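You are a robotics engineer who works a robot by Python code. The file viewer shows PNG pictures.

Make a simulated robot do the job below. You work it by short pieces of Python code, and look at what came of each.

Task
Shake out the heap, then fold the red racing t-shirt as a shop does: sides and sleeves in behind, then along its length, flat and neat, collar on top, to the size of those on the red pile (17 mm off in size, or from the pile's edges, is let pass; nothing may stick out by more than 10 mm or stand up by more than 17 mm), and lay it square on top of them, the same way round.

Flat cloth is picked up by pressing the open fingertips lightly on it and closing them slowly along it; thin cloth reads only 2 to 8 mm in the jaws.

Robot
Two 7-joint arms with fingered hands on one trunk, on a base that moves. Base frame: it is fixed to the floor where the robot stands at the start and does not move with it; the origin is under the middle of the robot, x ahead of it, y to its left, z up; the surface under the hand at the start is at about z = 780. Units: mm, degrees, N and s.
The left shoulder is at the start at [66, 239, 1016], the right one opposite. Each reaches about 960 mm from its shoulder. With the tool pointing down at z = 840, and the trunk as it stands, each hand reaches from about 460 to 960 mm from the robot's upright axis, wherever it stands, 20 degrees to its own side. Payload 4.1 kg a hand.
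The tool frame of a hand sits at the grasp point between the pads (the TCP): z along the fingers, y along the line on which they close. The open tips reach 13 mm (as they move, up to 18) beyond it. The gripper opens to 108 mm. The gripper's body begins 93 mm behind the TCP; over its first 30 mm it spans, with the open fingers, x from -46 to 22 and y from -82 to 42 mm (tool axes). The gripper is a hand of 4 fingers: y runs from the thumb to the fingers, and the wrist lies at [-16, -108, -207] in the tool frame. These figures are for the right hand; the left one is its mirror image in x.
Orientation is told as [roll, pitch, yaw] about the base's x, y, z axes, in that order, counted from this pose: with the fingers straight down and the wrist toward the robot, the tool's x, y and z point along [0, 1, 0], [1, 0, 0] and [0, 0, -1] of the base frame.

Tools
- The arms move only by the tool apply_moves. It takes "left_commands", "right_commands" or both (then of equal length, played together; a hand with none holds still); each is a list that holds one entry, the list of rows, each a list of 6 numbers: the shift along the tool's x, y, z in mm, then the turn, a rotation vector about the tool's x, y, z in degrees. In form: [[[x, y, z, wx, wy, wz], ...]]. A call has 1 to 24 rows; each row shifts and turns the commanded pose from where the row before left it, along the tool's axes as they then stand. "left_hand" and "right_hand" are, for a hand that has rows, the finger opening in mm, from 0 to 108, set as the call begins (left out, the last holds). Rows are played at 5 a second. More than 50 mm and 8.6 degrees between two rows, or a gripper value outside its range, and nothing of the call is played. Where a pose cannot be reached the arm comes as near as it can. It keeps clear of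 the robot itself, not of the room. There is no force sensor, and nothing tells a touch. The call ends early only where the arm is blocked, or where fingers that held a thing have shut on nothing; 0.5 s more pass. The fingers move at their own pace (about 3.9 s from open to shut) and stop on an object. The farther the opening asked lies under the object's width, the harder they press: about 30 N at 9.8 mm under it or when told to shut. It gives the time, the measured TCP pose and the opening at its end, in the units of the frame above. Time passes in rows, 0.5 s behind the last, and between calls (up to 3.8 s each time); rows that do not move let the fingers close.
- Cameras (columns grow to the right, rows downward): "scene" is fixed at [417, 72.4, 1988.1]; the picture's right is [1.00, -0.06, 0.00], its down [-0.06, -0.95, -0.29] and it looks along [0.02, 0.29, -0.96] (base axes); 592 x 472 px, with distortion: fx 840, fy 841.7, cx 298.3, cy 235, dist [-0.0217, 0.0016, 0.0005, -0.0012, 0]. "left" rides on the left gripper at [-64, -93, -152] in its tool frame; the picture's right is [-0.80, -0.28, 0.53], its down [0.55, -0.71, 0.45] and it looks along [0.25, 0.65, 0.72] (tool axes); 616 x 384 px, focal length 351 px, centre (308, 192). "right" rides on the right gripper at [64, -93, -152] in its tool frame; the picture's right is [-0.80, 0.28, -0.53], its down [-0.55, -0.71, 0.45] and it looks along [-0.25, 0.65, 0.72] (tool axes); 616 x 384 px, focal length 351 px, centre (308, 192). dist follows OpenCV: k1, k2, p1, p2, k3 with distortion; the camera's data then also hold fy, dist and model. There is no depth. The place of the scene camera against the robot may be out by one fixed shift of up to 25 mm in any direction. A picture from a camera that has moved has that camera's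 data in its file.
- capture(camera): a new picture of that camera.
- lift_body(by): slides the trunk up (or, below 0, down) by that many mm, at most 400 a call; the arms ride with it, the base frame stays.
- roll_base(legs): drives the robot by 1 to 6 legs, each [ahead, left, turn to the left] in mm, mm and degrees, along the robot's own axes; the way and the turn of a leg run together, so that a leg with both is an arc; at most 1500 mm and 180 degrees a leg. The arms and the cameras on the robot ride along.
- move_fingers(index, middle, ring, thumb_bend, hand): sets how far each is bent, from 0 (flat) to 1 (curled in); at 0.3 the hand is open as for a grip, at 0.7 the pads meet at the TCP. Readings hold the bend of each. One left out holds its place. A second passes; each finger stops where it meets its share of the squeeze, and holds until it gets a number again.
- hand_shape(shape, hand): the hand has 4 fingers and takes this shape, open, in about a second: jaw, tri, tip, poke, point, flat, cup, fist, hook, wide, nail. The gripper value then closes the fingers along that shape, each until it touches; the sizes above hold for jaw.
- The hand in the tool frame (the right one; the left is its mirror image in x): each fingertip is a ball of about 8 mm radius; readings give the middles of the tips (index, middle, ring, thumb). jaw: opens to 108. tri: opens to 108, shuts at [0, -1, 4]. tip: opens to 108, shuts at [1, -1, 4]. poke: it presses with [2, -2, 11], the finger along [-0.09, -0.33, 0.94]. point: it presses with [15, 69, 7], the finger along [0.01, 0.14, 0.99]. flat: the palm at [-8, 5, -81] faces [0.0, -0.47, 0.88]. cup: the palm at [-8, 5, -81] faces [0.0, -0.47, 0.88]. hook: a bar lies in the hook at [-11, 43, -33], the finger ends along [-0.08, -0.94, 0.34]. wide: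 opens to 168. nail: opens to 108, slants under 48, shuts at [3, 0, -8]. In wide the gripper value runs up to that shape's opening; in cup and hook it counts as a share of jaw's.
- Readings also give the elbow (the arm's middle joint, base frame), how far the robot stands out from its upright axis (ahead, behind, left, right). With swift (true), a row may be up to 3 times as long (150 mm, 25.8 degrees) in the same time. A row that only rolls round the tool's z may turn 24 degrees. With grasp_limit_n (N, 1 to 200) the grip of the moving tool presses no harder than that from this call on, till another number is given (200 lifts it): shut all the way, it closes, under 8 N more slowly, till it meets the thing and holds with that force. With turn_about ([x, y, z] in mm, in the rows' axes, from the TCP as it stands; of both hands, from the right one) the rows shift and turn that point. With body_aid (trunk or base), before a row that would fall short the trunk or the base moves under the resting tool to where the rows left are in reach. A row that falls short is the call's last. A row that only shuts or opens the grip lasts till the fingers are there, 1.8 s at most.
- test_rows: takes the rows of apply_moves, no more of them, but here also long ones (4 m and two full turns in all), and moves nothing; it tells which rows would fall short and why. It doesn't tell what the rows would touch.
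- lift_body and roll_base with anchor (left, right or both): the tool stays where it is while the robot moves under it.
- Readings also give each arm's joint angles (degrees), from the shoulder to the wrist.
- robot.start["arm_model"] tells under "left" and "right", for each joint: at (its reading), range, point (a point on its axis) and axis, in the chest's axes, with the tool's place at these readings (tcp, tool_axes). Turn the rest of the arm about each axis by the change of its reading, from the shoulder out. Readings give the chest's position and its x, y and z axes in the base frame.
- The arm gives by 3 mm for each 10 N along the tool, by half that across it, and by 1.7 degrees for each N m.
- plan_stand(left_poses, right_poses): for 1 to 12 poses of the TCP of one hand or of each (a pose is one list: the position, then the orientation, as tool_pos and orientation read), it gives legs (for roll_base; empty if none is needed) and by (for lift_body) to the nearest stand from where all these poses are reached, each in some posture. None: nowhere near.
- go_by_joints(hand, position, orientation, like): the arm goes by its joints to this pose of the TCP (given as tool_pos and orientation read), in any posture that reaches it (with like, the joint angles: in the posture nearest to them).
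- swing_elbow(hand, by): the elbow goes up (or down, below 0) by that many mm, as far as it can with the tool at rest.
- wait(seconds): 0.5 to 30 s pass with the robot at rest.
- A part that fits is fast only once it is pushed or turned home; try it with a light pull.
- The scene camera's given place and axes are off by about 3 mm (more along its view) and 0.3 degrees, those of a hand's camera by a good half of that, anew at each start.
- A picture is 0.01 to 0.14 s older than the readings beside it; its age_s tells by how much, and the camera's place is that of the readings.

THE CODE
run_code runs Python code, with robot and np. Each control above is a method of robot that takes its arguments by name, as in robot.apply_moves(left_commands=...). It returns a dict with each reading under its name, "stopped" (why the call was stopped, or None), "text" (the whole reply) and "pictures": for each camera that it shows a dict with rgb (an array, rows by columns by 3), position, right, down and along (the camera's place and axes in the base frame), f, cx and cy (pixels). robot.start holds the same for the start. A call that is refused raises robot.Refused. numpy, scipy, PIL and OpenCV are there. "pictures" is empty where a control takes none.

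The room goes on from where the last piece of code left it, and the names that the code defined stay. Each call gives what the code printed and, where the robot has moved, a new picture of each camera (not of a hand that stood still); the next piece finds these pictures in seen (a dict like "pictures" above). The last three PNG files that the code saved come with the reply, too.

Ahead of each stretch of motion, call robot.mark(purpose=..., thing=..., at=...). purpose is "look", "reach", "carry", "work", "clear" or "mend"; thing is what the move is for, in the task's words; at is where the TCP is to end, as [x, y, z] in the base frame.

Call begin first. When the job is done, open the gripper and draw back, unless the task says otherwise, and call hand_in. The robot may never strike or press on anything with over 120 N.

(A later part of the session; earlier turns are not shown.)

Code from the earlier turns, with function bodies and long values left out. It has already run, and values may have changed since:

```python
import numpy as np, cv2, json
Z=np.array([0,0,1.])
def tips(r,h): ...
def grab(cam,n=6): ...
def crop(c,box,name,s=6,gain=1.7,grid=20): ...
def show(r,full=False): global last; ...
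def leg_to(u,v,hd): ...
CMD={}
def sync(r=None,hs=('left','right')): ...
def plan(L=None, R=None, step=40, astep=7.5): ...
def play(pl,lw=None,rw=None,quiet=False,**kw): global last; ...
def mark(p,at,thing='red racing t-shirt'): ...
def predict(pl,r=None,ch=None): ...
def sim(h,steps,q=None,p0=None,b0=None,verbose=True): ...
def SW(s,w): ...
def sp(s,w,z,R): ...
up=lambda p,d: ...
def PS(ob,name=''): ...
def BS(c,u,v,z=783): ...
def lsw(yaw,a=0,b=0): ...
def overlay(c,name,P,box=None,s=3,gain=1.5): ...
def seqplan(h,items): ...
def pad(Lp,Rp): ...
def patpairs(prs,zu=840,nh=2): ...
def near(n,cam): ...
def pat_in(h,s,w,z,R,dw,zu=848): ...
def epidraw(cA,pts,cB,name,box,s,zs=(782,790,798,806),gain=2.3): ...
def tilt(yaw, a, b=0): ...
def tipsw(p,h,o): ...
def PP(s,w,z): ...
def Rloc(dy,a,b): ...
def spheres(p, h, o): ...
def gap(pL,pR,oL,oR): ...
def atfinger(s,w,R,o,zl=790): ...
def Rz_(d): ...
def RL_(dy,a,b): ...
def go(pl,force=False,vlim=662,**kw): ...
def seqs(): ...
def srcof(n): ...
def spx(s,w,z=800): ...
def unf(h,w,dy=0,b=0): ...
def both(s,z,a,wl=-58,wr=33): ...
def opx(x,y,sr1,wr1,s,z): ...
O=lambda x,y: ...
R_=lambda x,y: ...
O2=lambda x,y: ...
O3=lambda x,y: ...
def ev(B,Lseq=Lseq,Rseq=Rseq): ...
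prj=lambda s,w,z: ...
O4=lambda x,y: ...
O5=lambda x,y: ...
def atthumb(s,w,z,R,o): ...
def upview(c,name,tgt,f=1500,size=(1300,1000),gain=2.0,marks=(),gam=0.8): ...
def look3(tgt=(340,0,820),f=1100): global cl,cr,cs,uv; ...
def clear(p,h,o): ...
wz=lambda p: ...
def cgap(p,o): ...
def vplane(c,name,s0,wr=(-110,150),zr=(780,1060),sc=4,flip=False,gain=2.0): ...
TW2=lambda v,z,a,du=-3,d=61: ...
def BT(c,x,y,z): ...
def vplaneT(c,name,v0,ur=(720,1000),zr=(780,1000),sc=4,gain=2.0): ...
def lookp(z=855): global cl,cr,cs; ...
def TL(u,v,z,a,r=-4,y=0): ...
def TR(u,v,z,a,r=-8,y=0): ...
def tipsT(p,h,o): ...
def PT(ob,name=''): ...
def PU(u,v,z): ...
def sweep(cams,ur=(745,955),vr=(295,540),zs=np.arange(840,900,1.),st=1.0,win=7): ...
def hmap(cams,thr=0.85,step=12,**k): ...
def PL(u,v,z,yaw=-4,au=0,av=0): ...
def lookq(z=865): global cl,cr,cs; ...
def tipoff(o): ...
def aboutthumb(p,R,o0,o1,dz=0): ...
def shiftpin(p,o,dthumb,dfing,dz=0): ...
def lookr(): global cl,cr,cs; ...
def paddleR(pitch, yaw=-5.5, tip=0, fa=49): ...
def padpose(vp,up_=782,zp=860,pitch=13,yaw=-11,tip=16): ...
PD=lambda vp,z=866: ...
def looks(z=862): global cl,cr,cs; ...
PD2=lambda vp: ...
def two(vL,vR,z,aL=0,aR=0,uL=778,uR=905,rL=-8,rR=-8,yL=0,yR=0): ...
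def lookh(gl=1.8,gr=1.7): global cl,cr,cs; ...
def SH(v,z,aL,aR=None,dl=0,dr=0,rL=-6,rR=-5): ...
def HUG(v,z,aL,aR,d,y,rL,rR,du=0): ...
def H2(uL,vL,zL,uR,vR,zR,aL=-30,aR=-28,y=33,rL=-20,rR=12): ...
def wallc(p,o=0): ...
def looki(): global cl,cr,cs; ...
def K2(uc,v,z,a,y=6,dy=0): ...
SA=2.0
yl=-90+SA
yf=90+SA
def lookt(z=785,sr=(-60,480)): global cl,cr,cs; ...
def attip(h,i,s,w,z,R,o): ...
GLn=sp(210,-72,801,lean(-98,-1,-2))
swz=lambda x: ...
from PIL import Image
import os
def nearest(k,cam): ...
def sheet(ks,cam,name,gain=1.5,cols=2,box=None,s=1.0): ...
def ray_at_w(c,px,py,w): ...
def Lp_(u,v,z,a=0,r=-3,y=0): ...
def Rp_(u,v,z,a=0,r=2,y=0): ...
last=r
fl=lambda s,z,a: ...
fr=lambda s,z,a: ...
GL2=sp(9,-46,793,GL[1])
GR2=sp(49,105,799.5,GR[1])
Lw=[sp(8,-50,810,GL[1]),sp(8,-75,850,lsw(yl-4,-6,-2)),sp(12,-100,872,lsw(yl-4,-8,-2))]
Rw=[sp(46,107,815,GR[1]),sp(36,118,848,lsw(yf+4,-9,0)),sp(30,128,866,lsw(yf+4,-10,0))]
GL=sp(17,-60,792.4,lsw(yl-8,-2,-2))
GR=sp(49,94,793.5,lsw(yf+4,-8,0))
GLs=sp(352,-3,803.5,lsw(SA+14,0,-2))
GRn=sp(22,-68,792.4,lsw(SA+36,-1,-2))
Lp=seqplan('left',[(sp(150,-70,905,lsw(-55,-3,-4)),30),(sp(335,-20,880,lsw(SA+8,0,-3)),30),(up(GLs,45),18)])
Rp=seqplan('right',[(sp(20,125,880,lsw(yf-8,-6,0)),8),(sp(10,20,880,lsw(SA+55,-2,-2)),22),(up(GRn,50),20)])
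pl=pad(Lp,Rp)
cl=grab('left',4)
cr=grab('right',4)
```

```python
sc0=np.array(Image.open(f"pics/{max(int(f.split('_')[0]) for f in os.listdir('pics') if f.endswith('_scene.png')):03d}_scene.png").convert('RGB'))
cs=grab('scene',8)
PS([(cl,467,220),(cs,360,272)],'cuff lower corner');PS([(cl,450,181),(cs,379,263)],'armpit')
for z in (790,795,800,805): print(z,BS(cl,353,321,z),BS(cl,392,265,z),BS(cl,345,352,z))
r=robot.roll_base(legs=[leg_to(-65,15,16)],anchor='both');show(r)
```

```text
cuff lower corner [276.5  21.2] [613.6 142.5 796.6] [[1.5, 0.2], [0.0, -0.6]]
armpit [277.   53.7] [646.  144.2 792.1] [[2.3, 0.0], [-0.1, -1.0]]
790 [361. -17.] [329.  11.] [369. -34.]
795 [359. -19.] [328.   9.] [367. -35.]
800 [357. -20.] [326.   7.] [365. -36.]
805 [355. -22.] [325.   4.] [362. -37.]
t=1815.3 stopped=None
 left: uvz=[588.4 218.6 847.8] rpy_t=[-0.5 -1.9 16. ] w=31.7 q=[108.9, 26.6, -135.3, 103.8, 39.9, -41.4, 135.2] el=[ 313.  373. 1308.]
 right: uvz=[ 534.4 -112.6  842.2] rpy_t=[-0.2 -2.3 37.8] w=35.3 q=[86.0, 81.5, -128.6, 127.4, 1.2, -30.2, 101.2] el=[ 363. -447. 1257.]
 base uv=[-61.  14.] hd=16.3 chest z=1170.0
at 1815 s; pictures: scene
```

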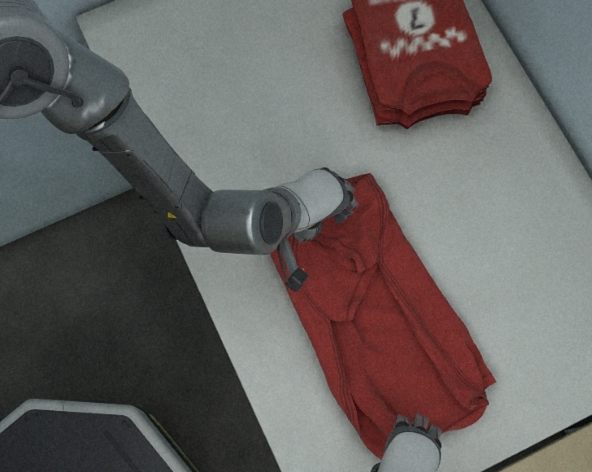

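```python
sync()
GLs=sp(353,0,801,lsw(SA+14,0,-2));GRn=sp(20,-70,792.4,lsw(SA+36,-1,-3))
r=go(plan(L=[up(GLs,14),GLs],R=[up(GRn,14),GRn],step=[15,5]),lw=30,rw=31,quiet=True)
GL2=sp(354,6,801,GLs[1]);GR2=sp(24,-64,792,GRn[1])
pl=plan(L=[GL2],R=[GR2],step=1.6);pl={h:pl[h]+[pl[h][-1]]*3 for h in pl}
r=play(pl,lw=0,rw=0,quiet=True)
Lw=[sp(354,8,812,GLs[1]),sp(352,20,836,lsw(SA+12,0,0))]
Rw=[sp(23,-66,804,GRn[1]),sp(21,-82,826,lsw(SA+28,-1,-3))]
r=go(plan(L=Lw,R=Rw,step=[6,9],astep=4))
cl=grab('left',3);cr=grab('right',3);cs=grab('scene',3)
crop(cl,(200,100,560,384),'a.png',s=3,gain=2);crop(cr,(100,60,440,384),'b.png',s=3,gain=1.6)
```

```text
t=1821.3 stopped=None
 left: uvz=[609.4 217.8 836.7] rpy_t=[ 0.1 -0.2 13.9] w=0.0 q=[101.6, 28.5, -126.3, 98.0, 45.1, -43.9, 120.1] el=[ 315.  397. 1266.]
 right: uvz=[ 518.7 -116.1  825.9] rpy_t=[-0.4 -3.1 30.1] w=0.0 q=[79.4, 80.7, -124.9, 130.6, -1.5, -40.8, 107.3] el=[ 364. -451. 1235.]
 base uv=[-61.  14.] hd=16.3 chest z=1170.6
 err {'left': [-0.3, -0.2, 0.7], 'right': [-0.7, 0.3, -0.1]}
at 1822 s; pictures: scene, right, left, a.png, b.png
```

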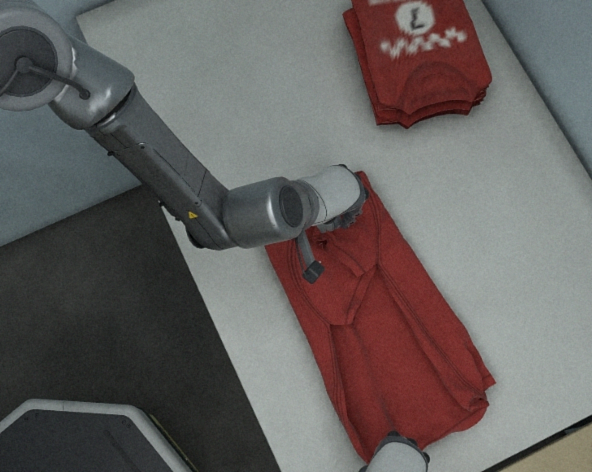

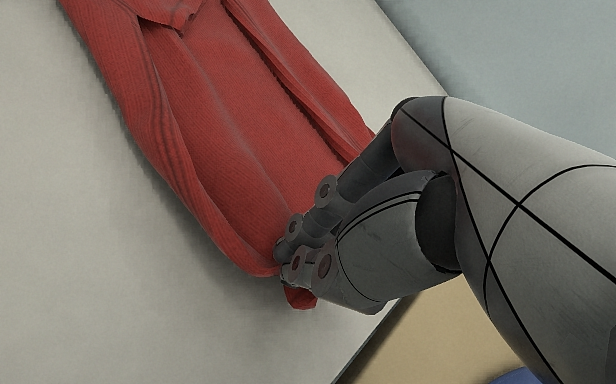

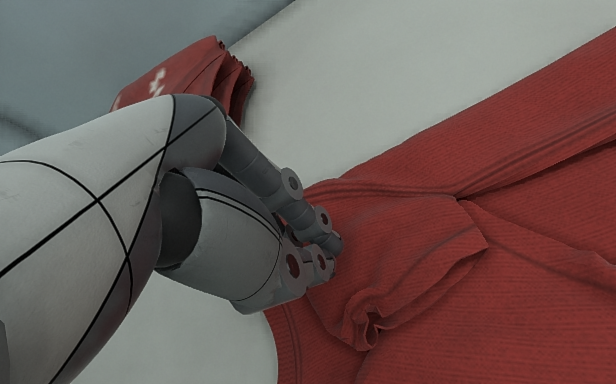

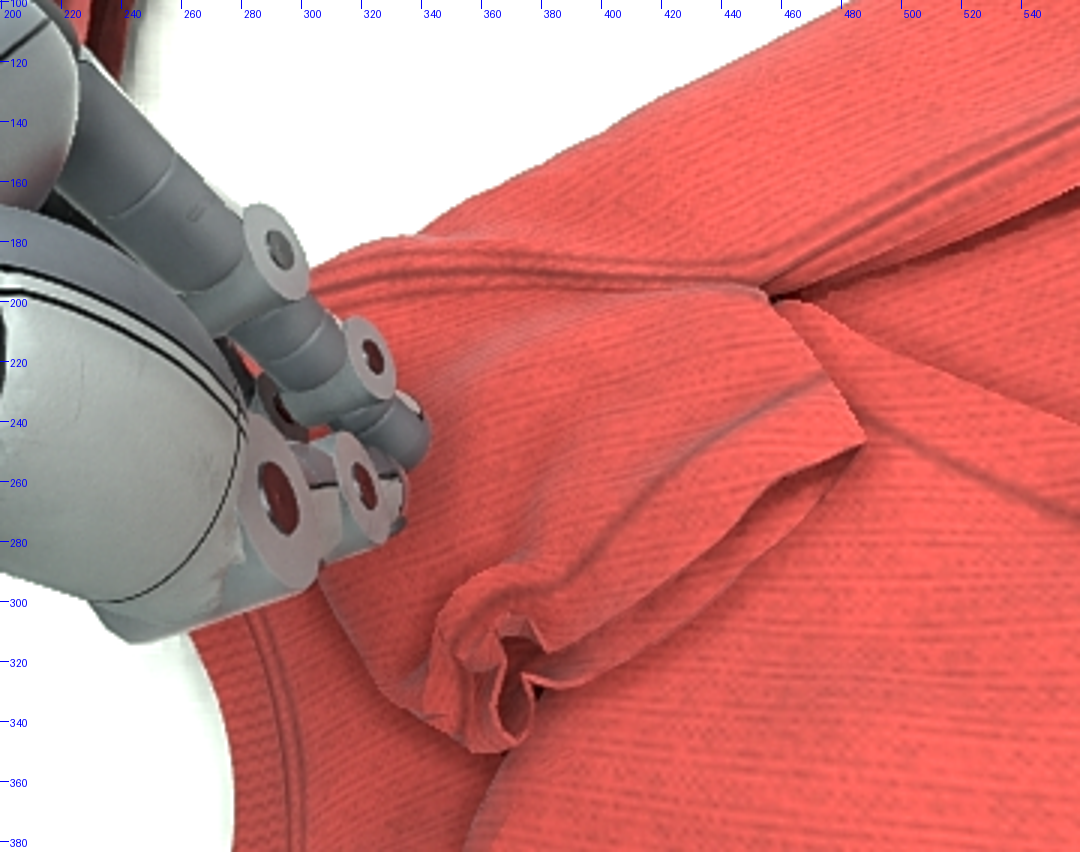

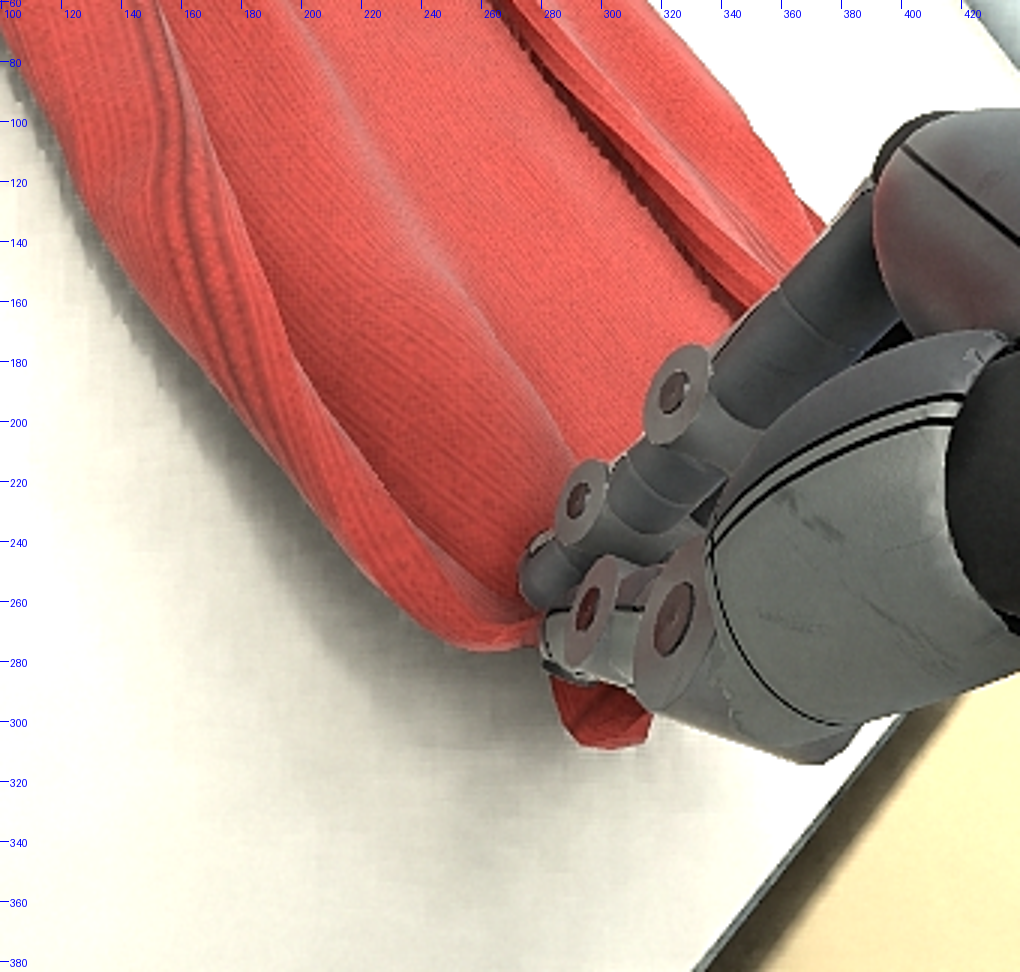

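```python
for z in (790,797,804,811): print(z,[BS(cl,*p,z).tolist() for p in [(372,310),(362,350),(380,328),(350,300),(328,330)]],BS(cs,322,243,z))
crop(cs,(290,200,400,300),'c.png',s=9,gain=2.2,grid=10)
G=sp(351,0,798,lsw(SA+8,0,-2));t=tipsw(G,'left',30);print(t);overlay(cl,'a.png',np.array([PP(*x) for x in t]),box=(280,230,480,384),s=5,gain=2)
```

```text
790 [[343.0, 3.0], [354.0, -16.0], [340.0, -8.0], [355.0, 13.0], [373.0, -1.0]] [342.  -7.]
797 [[340.0, 1.0], [351.0, -18.0], [338.0, -9.0], [352.0, 10.0], [370.0, -3.0]] [340.  -8.]
804 [[338.0, -1.0], [348.0, -19.0], [335.0, -11.0], [349.0, 8.0], [366.0, -5.0]] [339.  -9.]
811 [[335.0, -3.0], [345.0, -21.0], [333.0, -13.0], [346.0, 5.0], [362.0, -7.0]] [337. -10.]
[[345.0, 24.0, 794.8], [364.0, 22.0, 794.7], [382.0, 19.0, 798.7], [349.0, -23.0, 794.5]]
at 1822 s; pictures: c.png, a.png
```

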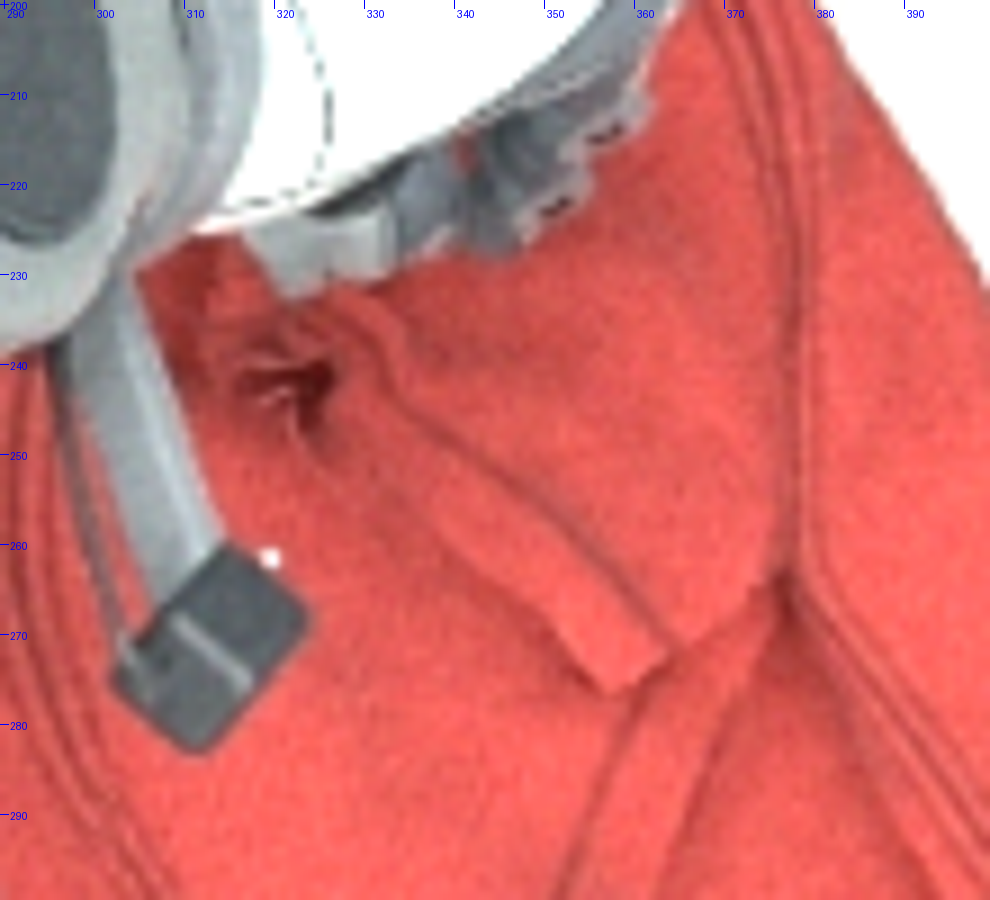

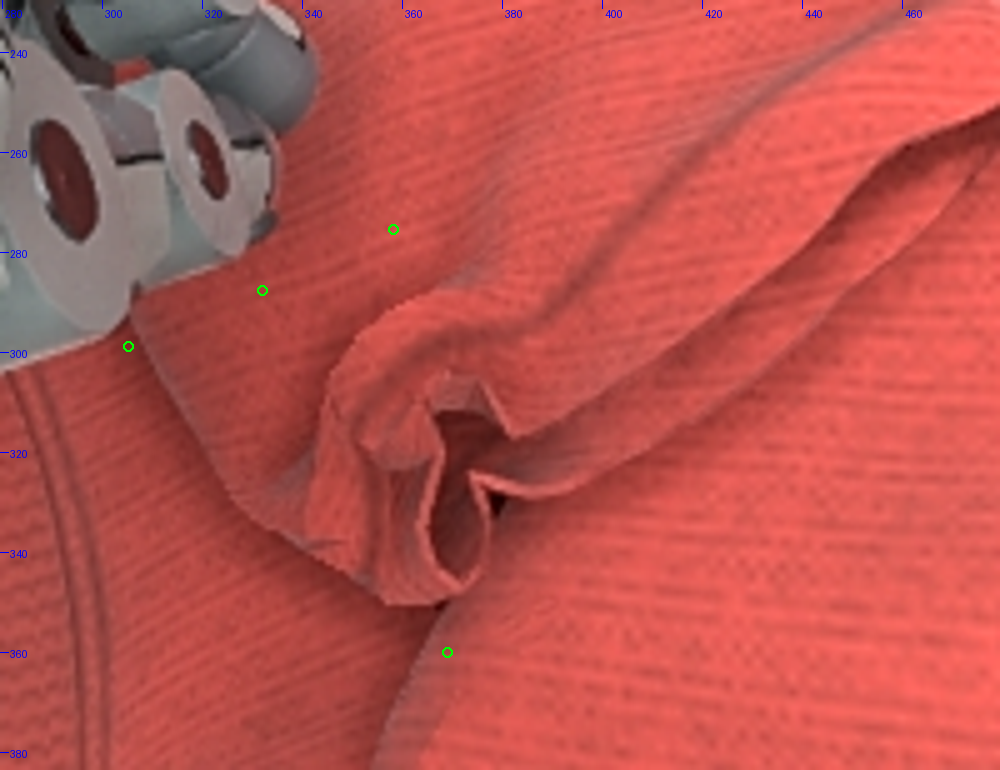

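```python
G=sp(351,1,797.8,lsw(SA+8,0,3))
mark('mend',G,thing='far sleeve of the red racing t-shirt')
r=go({'left':seqplan('left',[(up(G,30),4),(up(G,30),1),(None,2),(up(G,12),9),(G,4.5)])},lw=32,quiet=True)
G2_=sp(351,4,797.5,G[1])
r=play({'left':seqplan('left',[(G2_,0.8),(None,3)])},lw=0,quiet=True)
r=go(plan(L=[sp(351,6,810,G[1]),sp(350,20,836,lsw(SA+8,0,2))],step=[6,9]))
cl=grab('left',3)
crop(cl,(200,100,560,384),'a.png',s=3,gain=2)
```

```text
t=1830.1 stopped=None
 left: uvz=[609.1 215.2 836.6] rpy_t=[0.2 2.  9.8] w=0.7 q=[100.3, 29.8, -123.6, 97.2, 47.7, -42.0, 112.1] el=[ 312.  407. 1260.]
 right: uvz=[ 519.  -116.4  825.8] rpy_t=[-0.4 -3.  30.2] w=0.0 q=[79.6, 80.9, -124.9, 130.7, -1.3, -40.7, 107.1] el=[ 364. -451. 1234.]
 base uv=[-61.  14.] hd=16.3 chest z=1169.4
 err {'left': [-0.7, -0.7, 0.6]}
at 1831 s; pictures: scene, left, a.png
```

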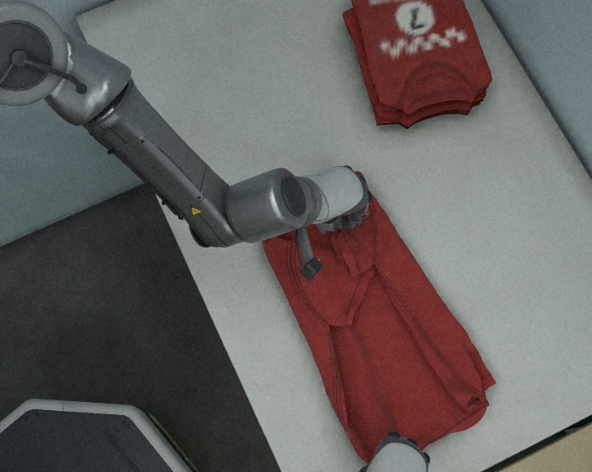

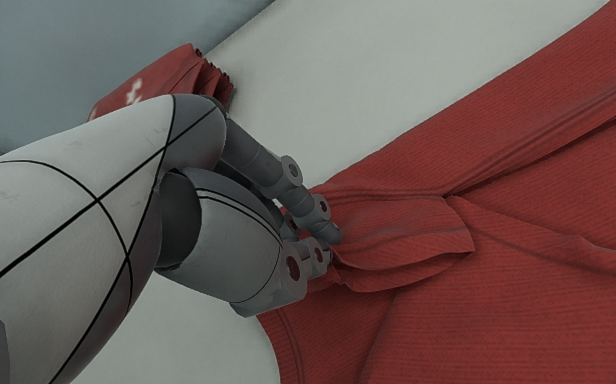

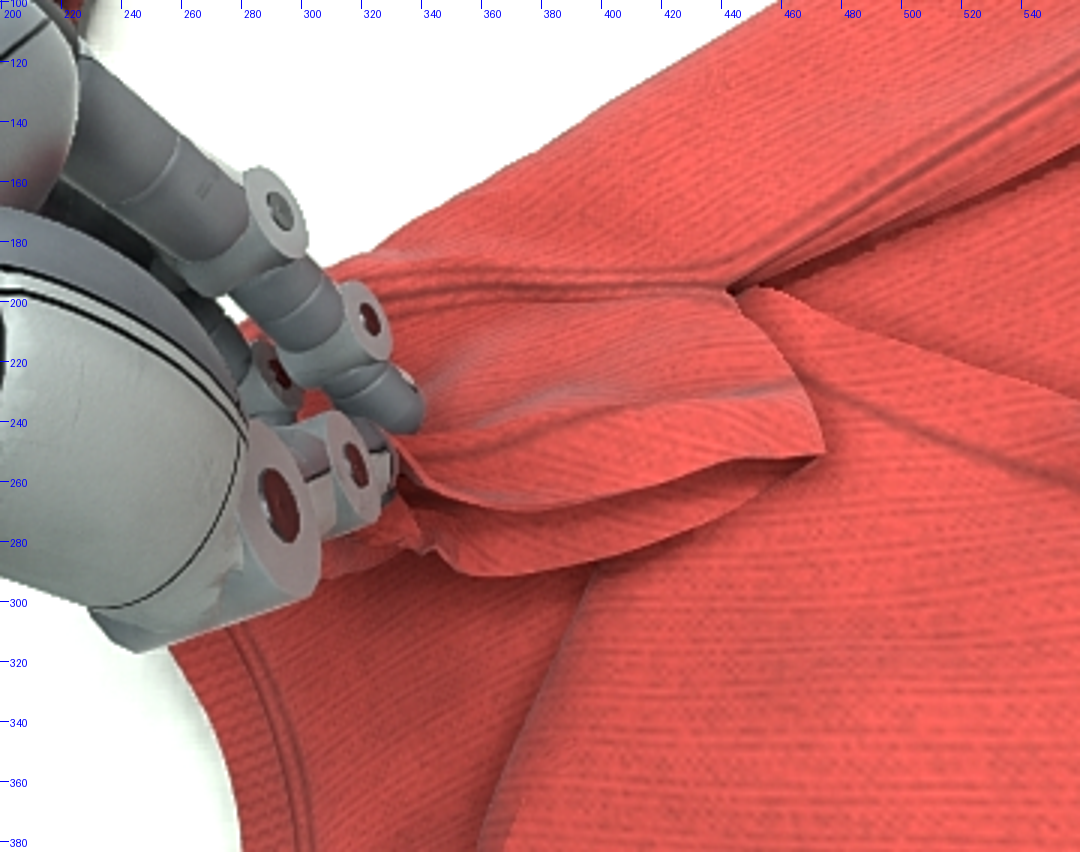

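```python
Lw=[sp(342,55,878,lsw(SA+2,0,0)),sp(328,115,897,lsw(SA-6,0,-4)),sp(318,170,872,lsw(SA-14,0,-8)),sp(313,200,828,lsw(SA-20,0,-8))]
Rw=[sp(20,-96,838,lsw(SA+22,-1,-3)),sp(19,-112,842,lsw(SA+16,-1,-3)),sp(18,-128,835,lsw(SA+11,-1,-3)),sp(17,-138,818,lsw(SA+8,-1,-3))]
pl=plan(L=Lw,R=Rw,step=15,astep=4);predict(pl)
r=go(pl,vlim=645)
lookt()
crop(cl,(200,0,616,384),'a.png',s=2.6,gain=2);crop(cr,(0,0,440,384),'b.png',s=2.6,gain=1.6)
```

```text
left q [  87.    7. -111.   37.   99.  -21.   22.] elbow [ 344.  283. 1133.] vmax 401.0 zmin 1133.0 err 0.0
right q [  74.   76. -125.  142.   -0.  -68.  123.] elbow [ 382. -443. 1202.] vmax -443.0 zmin 1202.0 err 0.0
t=1834.9 stopped=None
 left: uvz=[793.1 185.2 828.6] rpy_t=[  2.9  -7.4 -18. ] w=0.0 q=[87.0, 7.3, -109.3, 37.7, 94.4, -21.4, 24.3] el=[ 341.  289. 1133.]
 right: uvz=[ 462.7 -122.3  818.8] rpy_t=[ 0.6 -3.   9.9] w=0.0 q=[74.1, 76.9, -125.1, 142.2, -0.8, -68.1, 123.5] el=[ 377. -441. 1206.]
 base uv=[-61.  14.] hd=16.3 chest z=1169.7
 err {'left': [2.1, -0.1, 0.6], 'right': [-0.9, 0.0, 0.8]}
{10: (-79, 102), 40: (-100, 111), 70: (-148, 115), 100: (-140, 126), 130: (-134, 134), 160: (-124, 142), 190: (-115, 150), 220: (-108, 156), 250: (-102, 171), 280: (-97, 199), 310: (-91, 214), 340: (-85, 183), 370: (-77, 27), 400: (-59, -23)}
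at 1835 s; pictures: scene, right, left, o.png, a.png, b.png
```

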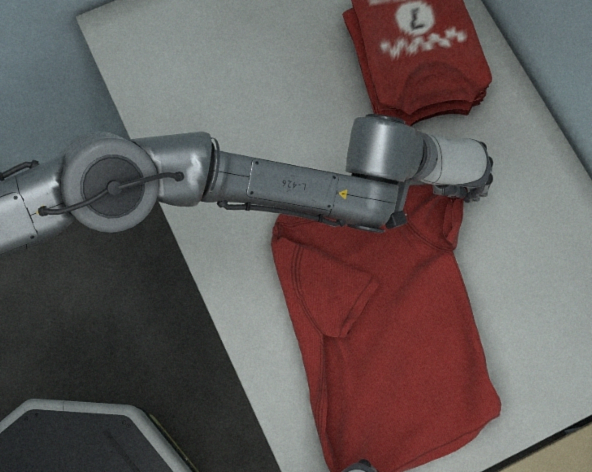

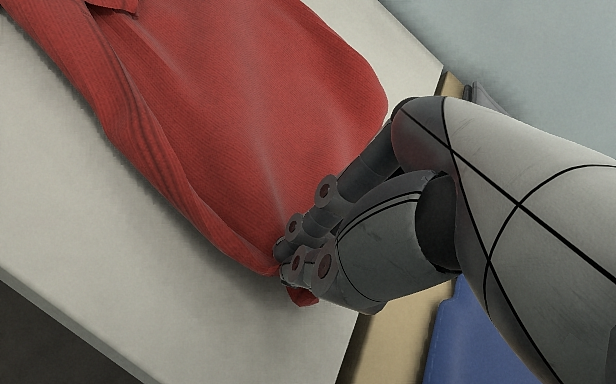

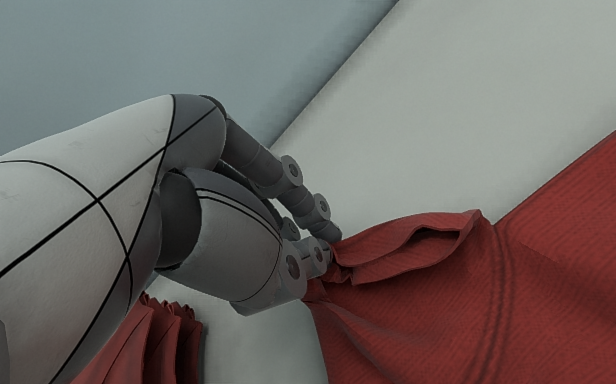

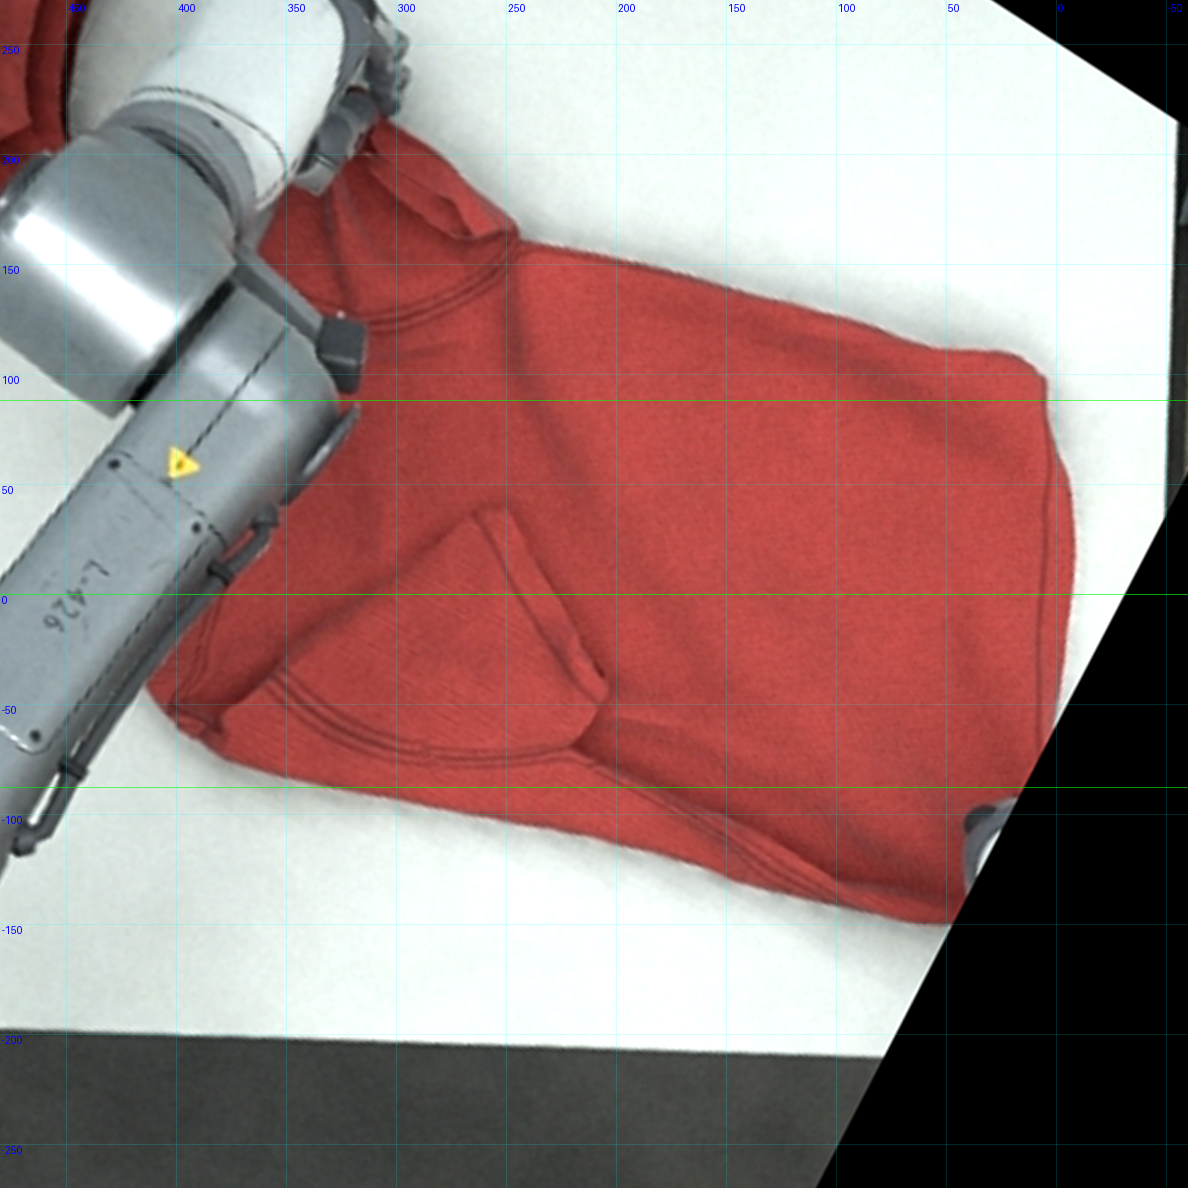

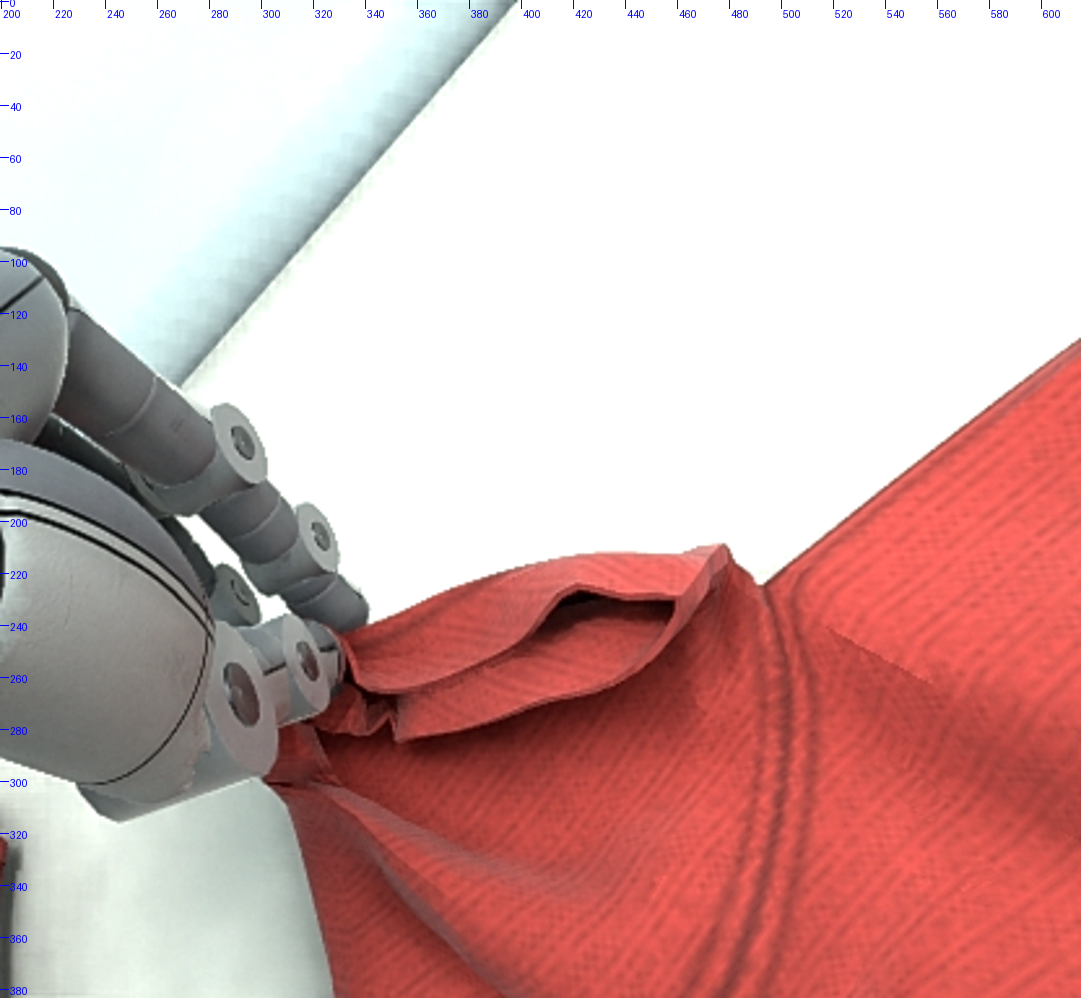

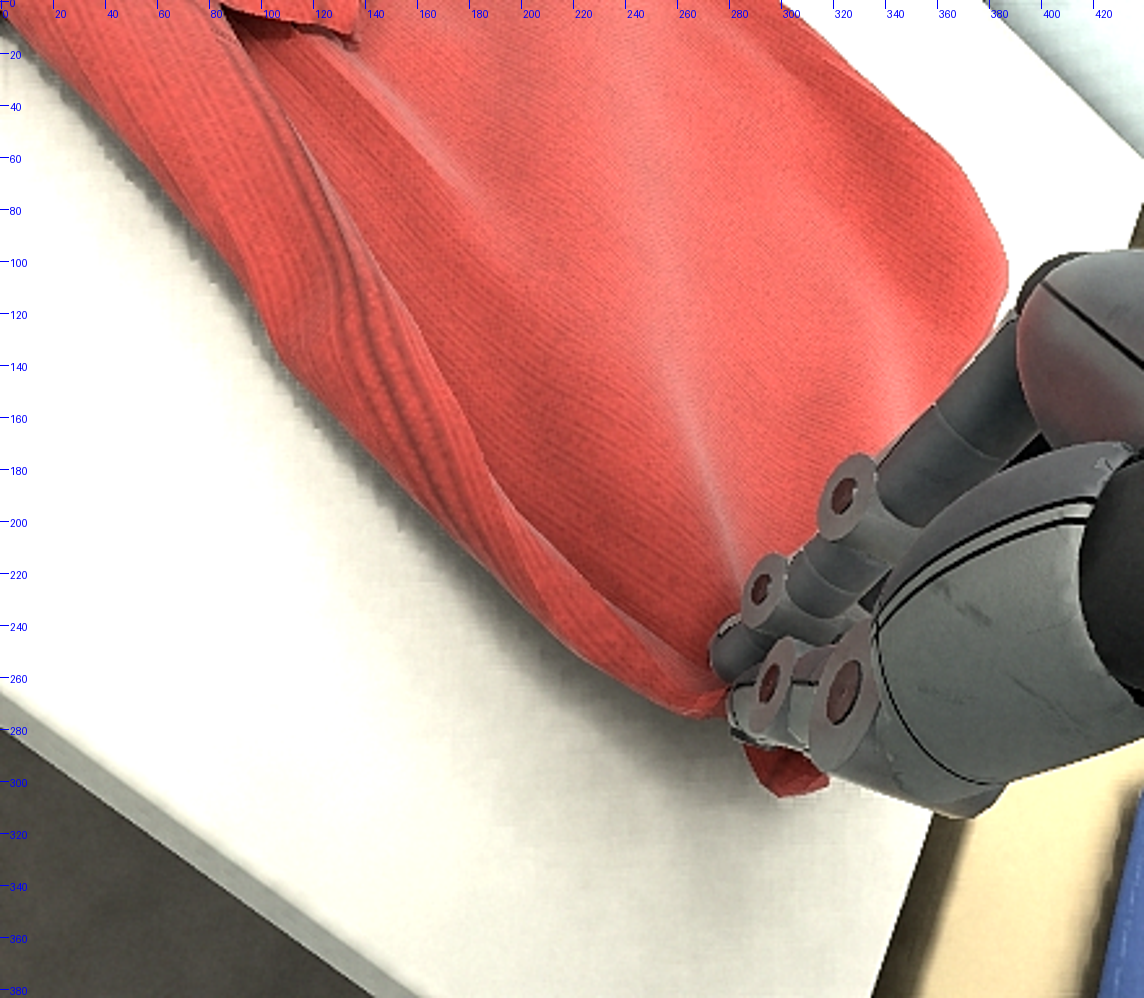

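```python
f=lambda s,w,z,b=-8:sp(s,w,z,lsw(SA-20,0,b))
r=go({'left':seqplan('left',[(f(311,205,815),7),(f(310,208,806),5)])},quiet=True)
Lw=[f(310,209,806),f(309,212,806),f(308,216,807),f(307,221,808),f(305,227,811),f(304,231,820),f(304,230,836),f(304,222,856,-6)]
mark('clear',Lw[-1],thing='far sleeve of the red racing t-shirt')
r=go({'left':Lw},lw=30,quiet=True)
GLn=sp(256,27,797.5,lsw(SA-28,0,2))
mark('reach',GLn,thing='near sleeve of the red racing t-shirt')
pl={'left':seqplan('left',[(sp(285,120,880,lsw(SA-24,0,-2)),28),(up(GLn,50),26)])};predict(pl)
r=go(pl,vlim=645)
lookt()
overlay(cl,'a.png',tips(last,'left')-Z*50,box=(200,0,616,384),s=2.8,gain=2)
```

```text
NOT PLAYED: left hand would fall short: row 4, 5 (row 4: the arm is stretched; short by 4.0 mm and 0.0 degrees; the last pose is in reach with the trunk moved by -50.0 mm; with body_aid the robot looks for a place from which the rows are in reach)
left fingertips at the last pose, as now bent (base frame): [[685.0, 458.0, 803.0], [677.0, 479.0, 806.0], [672.0, 495.0, 809.0], [674.0, 465.0, 809.0]]
Traceback (most recent call last):
  File "code669", line 2, in <module>
    r=go({'left':seqplan('left',[(f(311,205,815),7),(f(310,208,806),5)])},quiet=True)
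  File "code428", line 6, in go
    print('NOT PLAYED:',t['text']);raise RuntimeError('short')
                                   ^^^^^^^^^^^^^^^^^^^^^^^^^^^
RuntimeError: short
at 1835 s; pictures: scene
```

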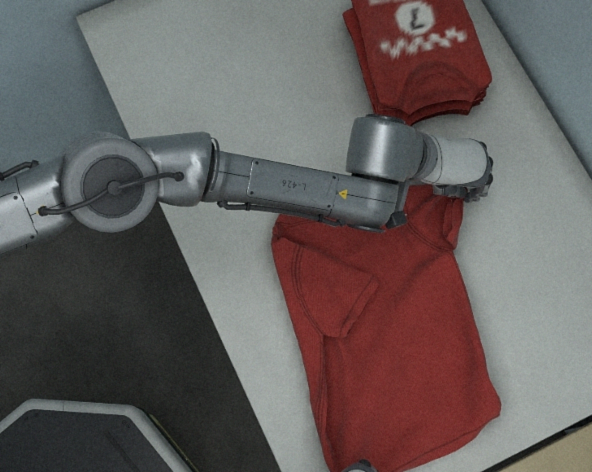

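```python
f=lambda s,w,z,b=-20:sp(s,w,z,lsw(SA-20,0,b))
r=go({'left':seqplan('left',[(f(311,204,817,-15),7),(f(310,207,809),5)])},quiet=True)
Lw=[f(310,208,809),f(309,211,810),f(308,215,811),f(307,220,812,-21),f(305,225,816,-22),f(304,228,825,-23),f(304,226,840,-22),f(304,216,858,-18)]
mark('clear',Lw[-1],thing='far sleeve of the red racing t-shirt')
r=go({'left':Lw},lw=30,quiet=True)
GLn=sp(256,27,797.5,lsw(SA-28,0,2))
mark('reach',GLn,thing='near sleeve of the red racing t-shirt')
pl={'left':seqplan('left',[(sp(285,120,880,lsw(SA-24,0,-6)),28),(up(GLn,50),26)])};predict(pl)
r=go(pl,vlim=645)
lookt()
overlay(cl,'a.png',tips(last,'left')-Z*50,box=(200,0,616,384),s=2.8,gain=2)
```

```text
left q [  97.   26. -116.   90.   56.  -24.   72.] elbow [ 326.  387. 1236.] vmax 387.0 zmin 1160.0 err 0.0
t=1843.8 stopped=None
 left: uvz=[619.4 122.2 849. ] rpy_t=[ -0.7   1.8 -26.2] w=30.2 q=[97.1, 26.7, -115.1, 90.9, 55.6, -25.6, 71.8] el=[ 321.  392. 1236.]
 right: uvz=[ 463.2 -122.5  818.5] rpy_t=[ 0.6 -3.   9.9] w=0.0 q=[74.1, 76.9, -125.1, 142.1, -0.7, -67.9, 123.5] el=[ 377. -441. 1206.]
 base uv=[-61.  14.] hd=16.3 chest z=1169.7
 err {'left': [-0.7, -0.1, 1.5]}
{10: (-79, 102), 40: (-136, 109), 70: (-148, 116), 100: (-141, 127), 130: (-134, 134), 160: (-125, 141), 190: (-115, 148), 220: (-108, 152), 250: (-101, 198), 280: (-95, 207), 310: (-88, 222), 340: (-82, 182), 370: (61, 132), 400: (52, 74)}
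at 1844 s; pictures: scene, left, o.png, a.png
```

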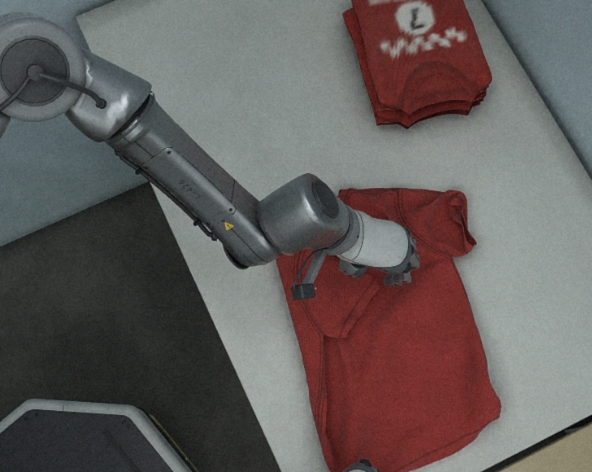

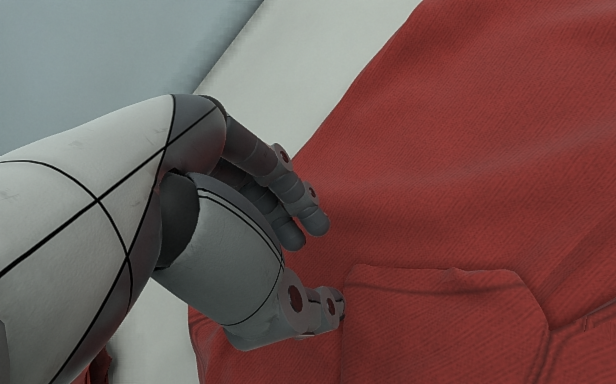

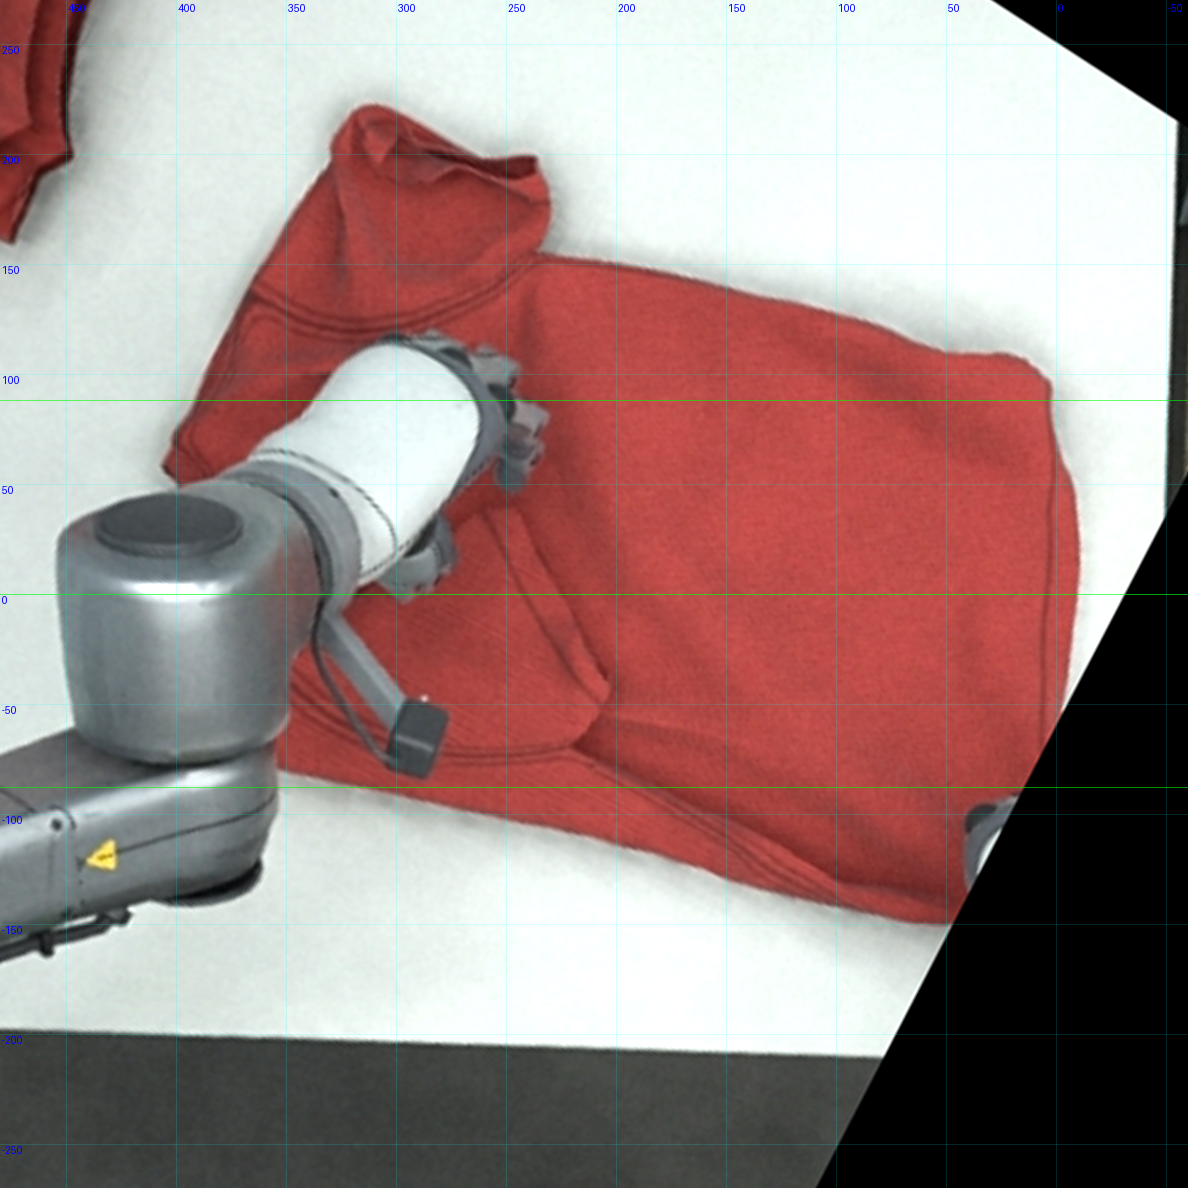

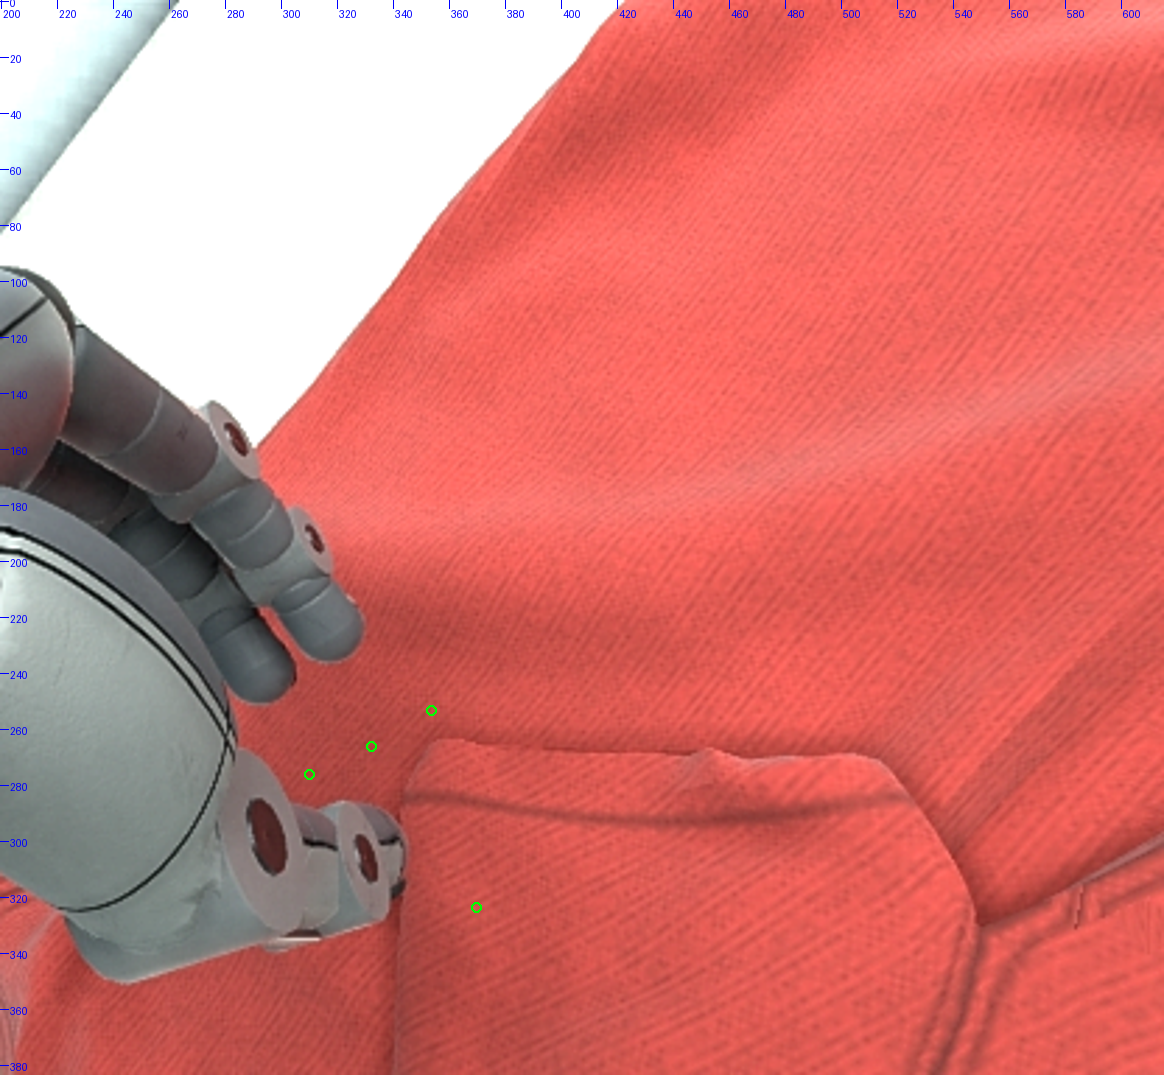

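```python
GLn=sp(251.5,20,797,lsw(SA-58,0,0));GL2=sp(257,17,796.8,GLn[1])
c_=SW(408.5,8).copy();SA=SA-4;a_=np.radians(SA);SO=c_-408*np.array([-np.sin(a_),np.cos(a_)]);yl=-90+SA;yf=90+SA
print(SO,SA,swz(GL2[0]),swz(CMD['right'][0]))
Lw=[sp(260,18,808,GLn[1]),sp(270,0,845,lsw(SA-48,0,0)),sp(284,-22,882,lsw(SA-42,0,0))]
Rw=[sp(8,-116,824,lsw(SA+11,-1,-1)),sp(9,-106,846,lsw(SA+8,-1,3)),sp(10,-88,862,lsw(SA+4,-1,8))]
sim('right',[(p,None) for p in Rw+[sp(8,-45,850,lsw(SA,-1,16)),sp(6,-10,808,lsw(SA-2,-1,20))]])
r=go({'left':seqplan('left',[(up(GLn,30),12),(up(GLn,12),10),(GLn,4.5)])},lw=30,quiet=True)
r=play({'left':seqplan('left',[(GL2,1.6),(None,3)])},lw=0,quiet=True)
mark('work',sp(289,46,806,GLn[1]),thing='near side of the red racing t-shirt')
r=go(plan(L=Lw[:2],R=Rw[:2],step=[6,11],astep=4))
lookt()
crop(cl,(200,100,616,384),'a.png',s=2.6,gain=2);crop(cr,(0,0,440,384),'b.png',s=2.6,gain=1.6)
```

```text
[ 581.54415719 -133.76877187] -2.0 [257.0, 20.0, 796.8] [7.0, -118.0, 818.0]
  r [ 466. -122.  824.] q [  76.   77. -125.  141.    4.  -66.  122.] el [ 377. -440. 1214.] vmax -440 marg 3 err 0.0
  r [ 476. -121.  846.] q [  82.   79. -123.  142.   16.  -63.  120.] el [ 374. -439. 1239.] vmax -439 marg 2 err 0.0
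  r [ 494. -121.  862.] q [  88.   79. -122.  140.   30.  -60.  116.] el [ 375. -432. 1262.] vmax -432 marg 4 err 0.0
  r [ 537. -124.  850.] q [  91.   75. -121.  129.   50.  -53.  107.] el [ 392. -408. 1272.] vmax -408 marg 15 err 0.0
  r [ 572. -127.  808.] q [  88.   70. -121.  118.   57.  -48.  102.] el [ 415. -381. 1252.] vmax -381 marg 26 err 0.0
t=1850.8 stopped=None
 left: uvz=[590.6 136.2 845.9] rpy_t=[  0.1   0.1 -50.3] w=0.0 q=[103.7, 27.1, -128.0, 93.0, 63.8, -2.0, 49.7] el=[ 317.  385. 1277.]
 right: uvz=[ 476.1 -121.5  846.4] rpy_t=[1.6 2.6 6. ] w=0.0 q=[81.9, 79.1, -123.9, 143.1, 14.5, -63.8, 120.8] el=[ 374. -440. 1241.]
 base uv=[-61.  14.] hd=16.3 chest z=1170.7
 err {'left': [-0.4, 0.1, 0.9], 'right': [0.1, -0.4, 0.4]}
{10: (-47, 116), 40: (-120, 127), 70: (-120, 130), 100: (-116, 139), 130: (-113, 145), 160: (-106, 149), 190: (-102, 154), 220: (-100, 157), 250: (-96, 201), 280: (-92, 201), 310: (-88, 216), 340: (-84, 207), 370: (-50, 144), 400: (41, 71)}
at 1851 s; pictures: scene, right, left, o.png, a.png, b.png
```

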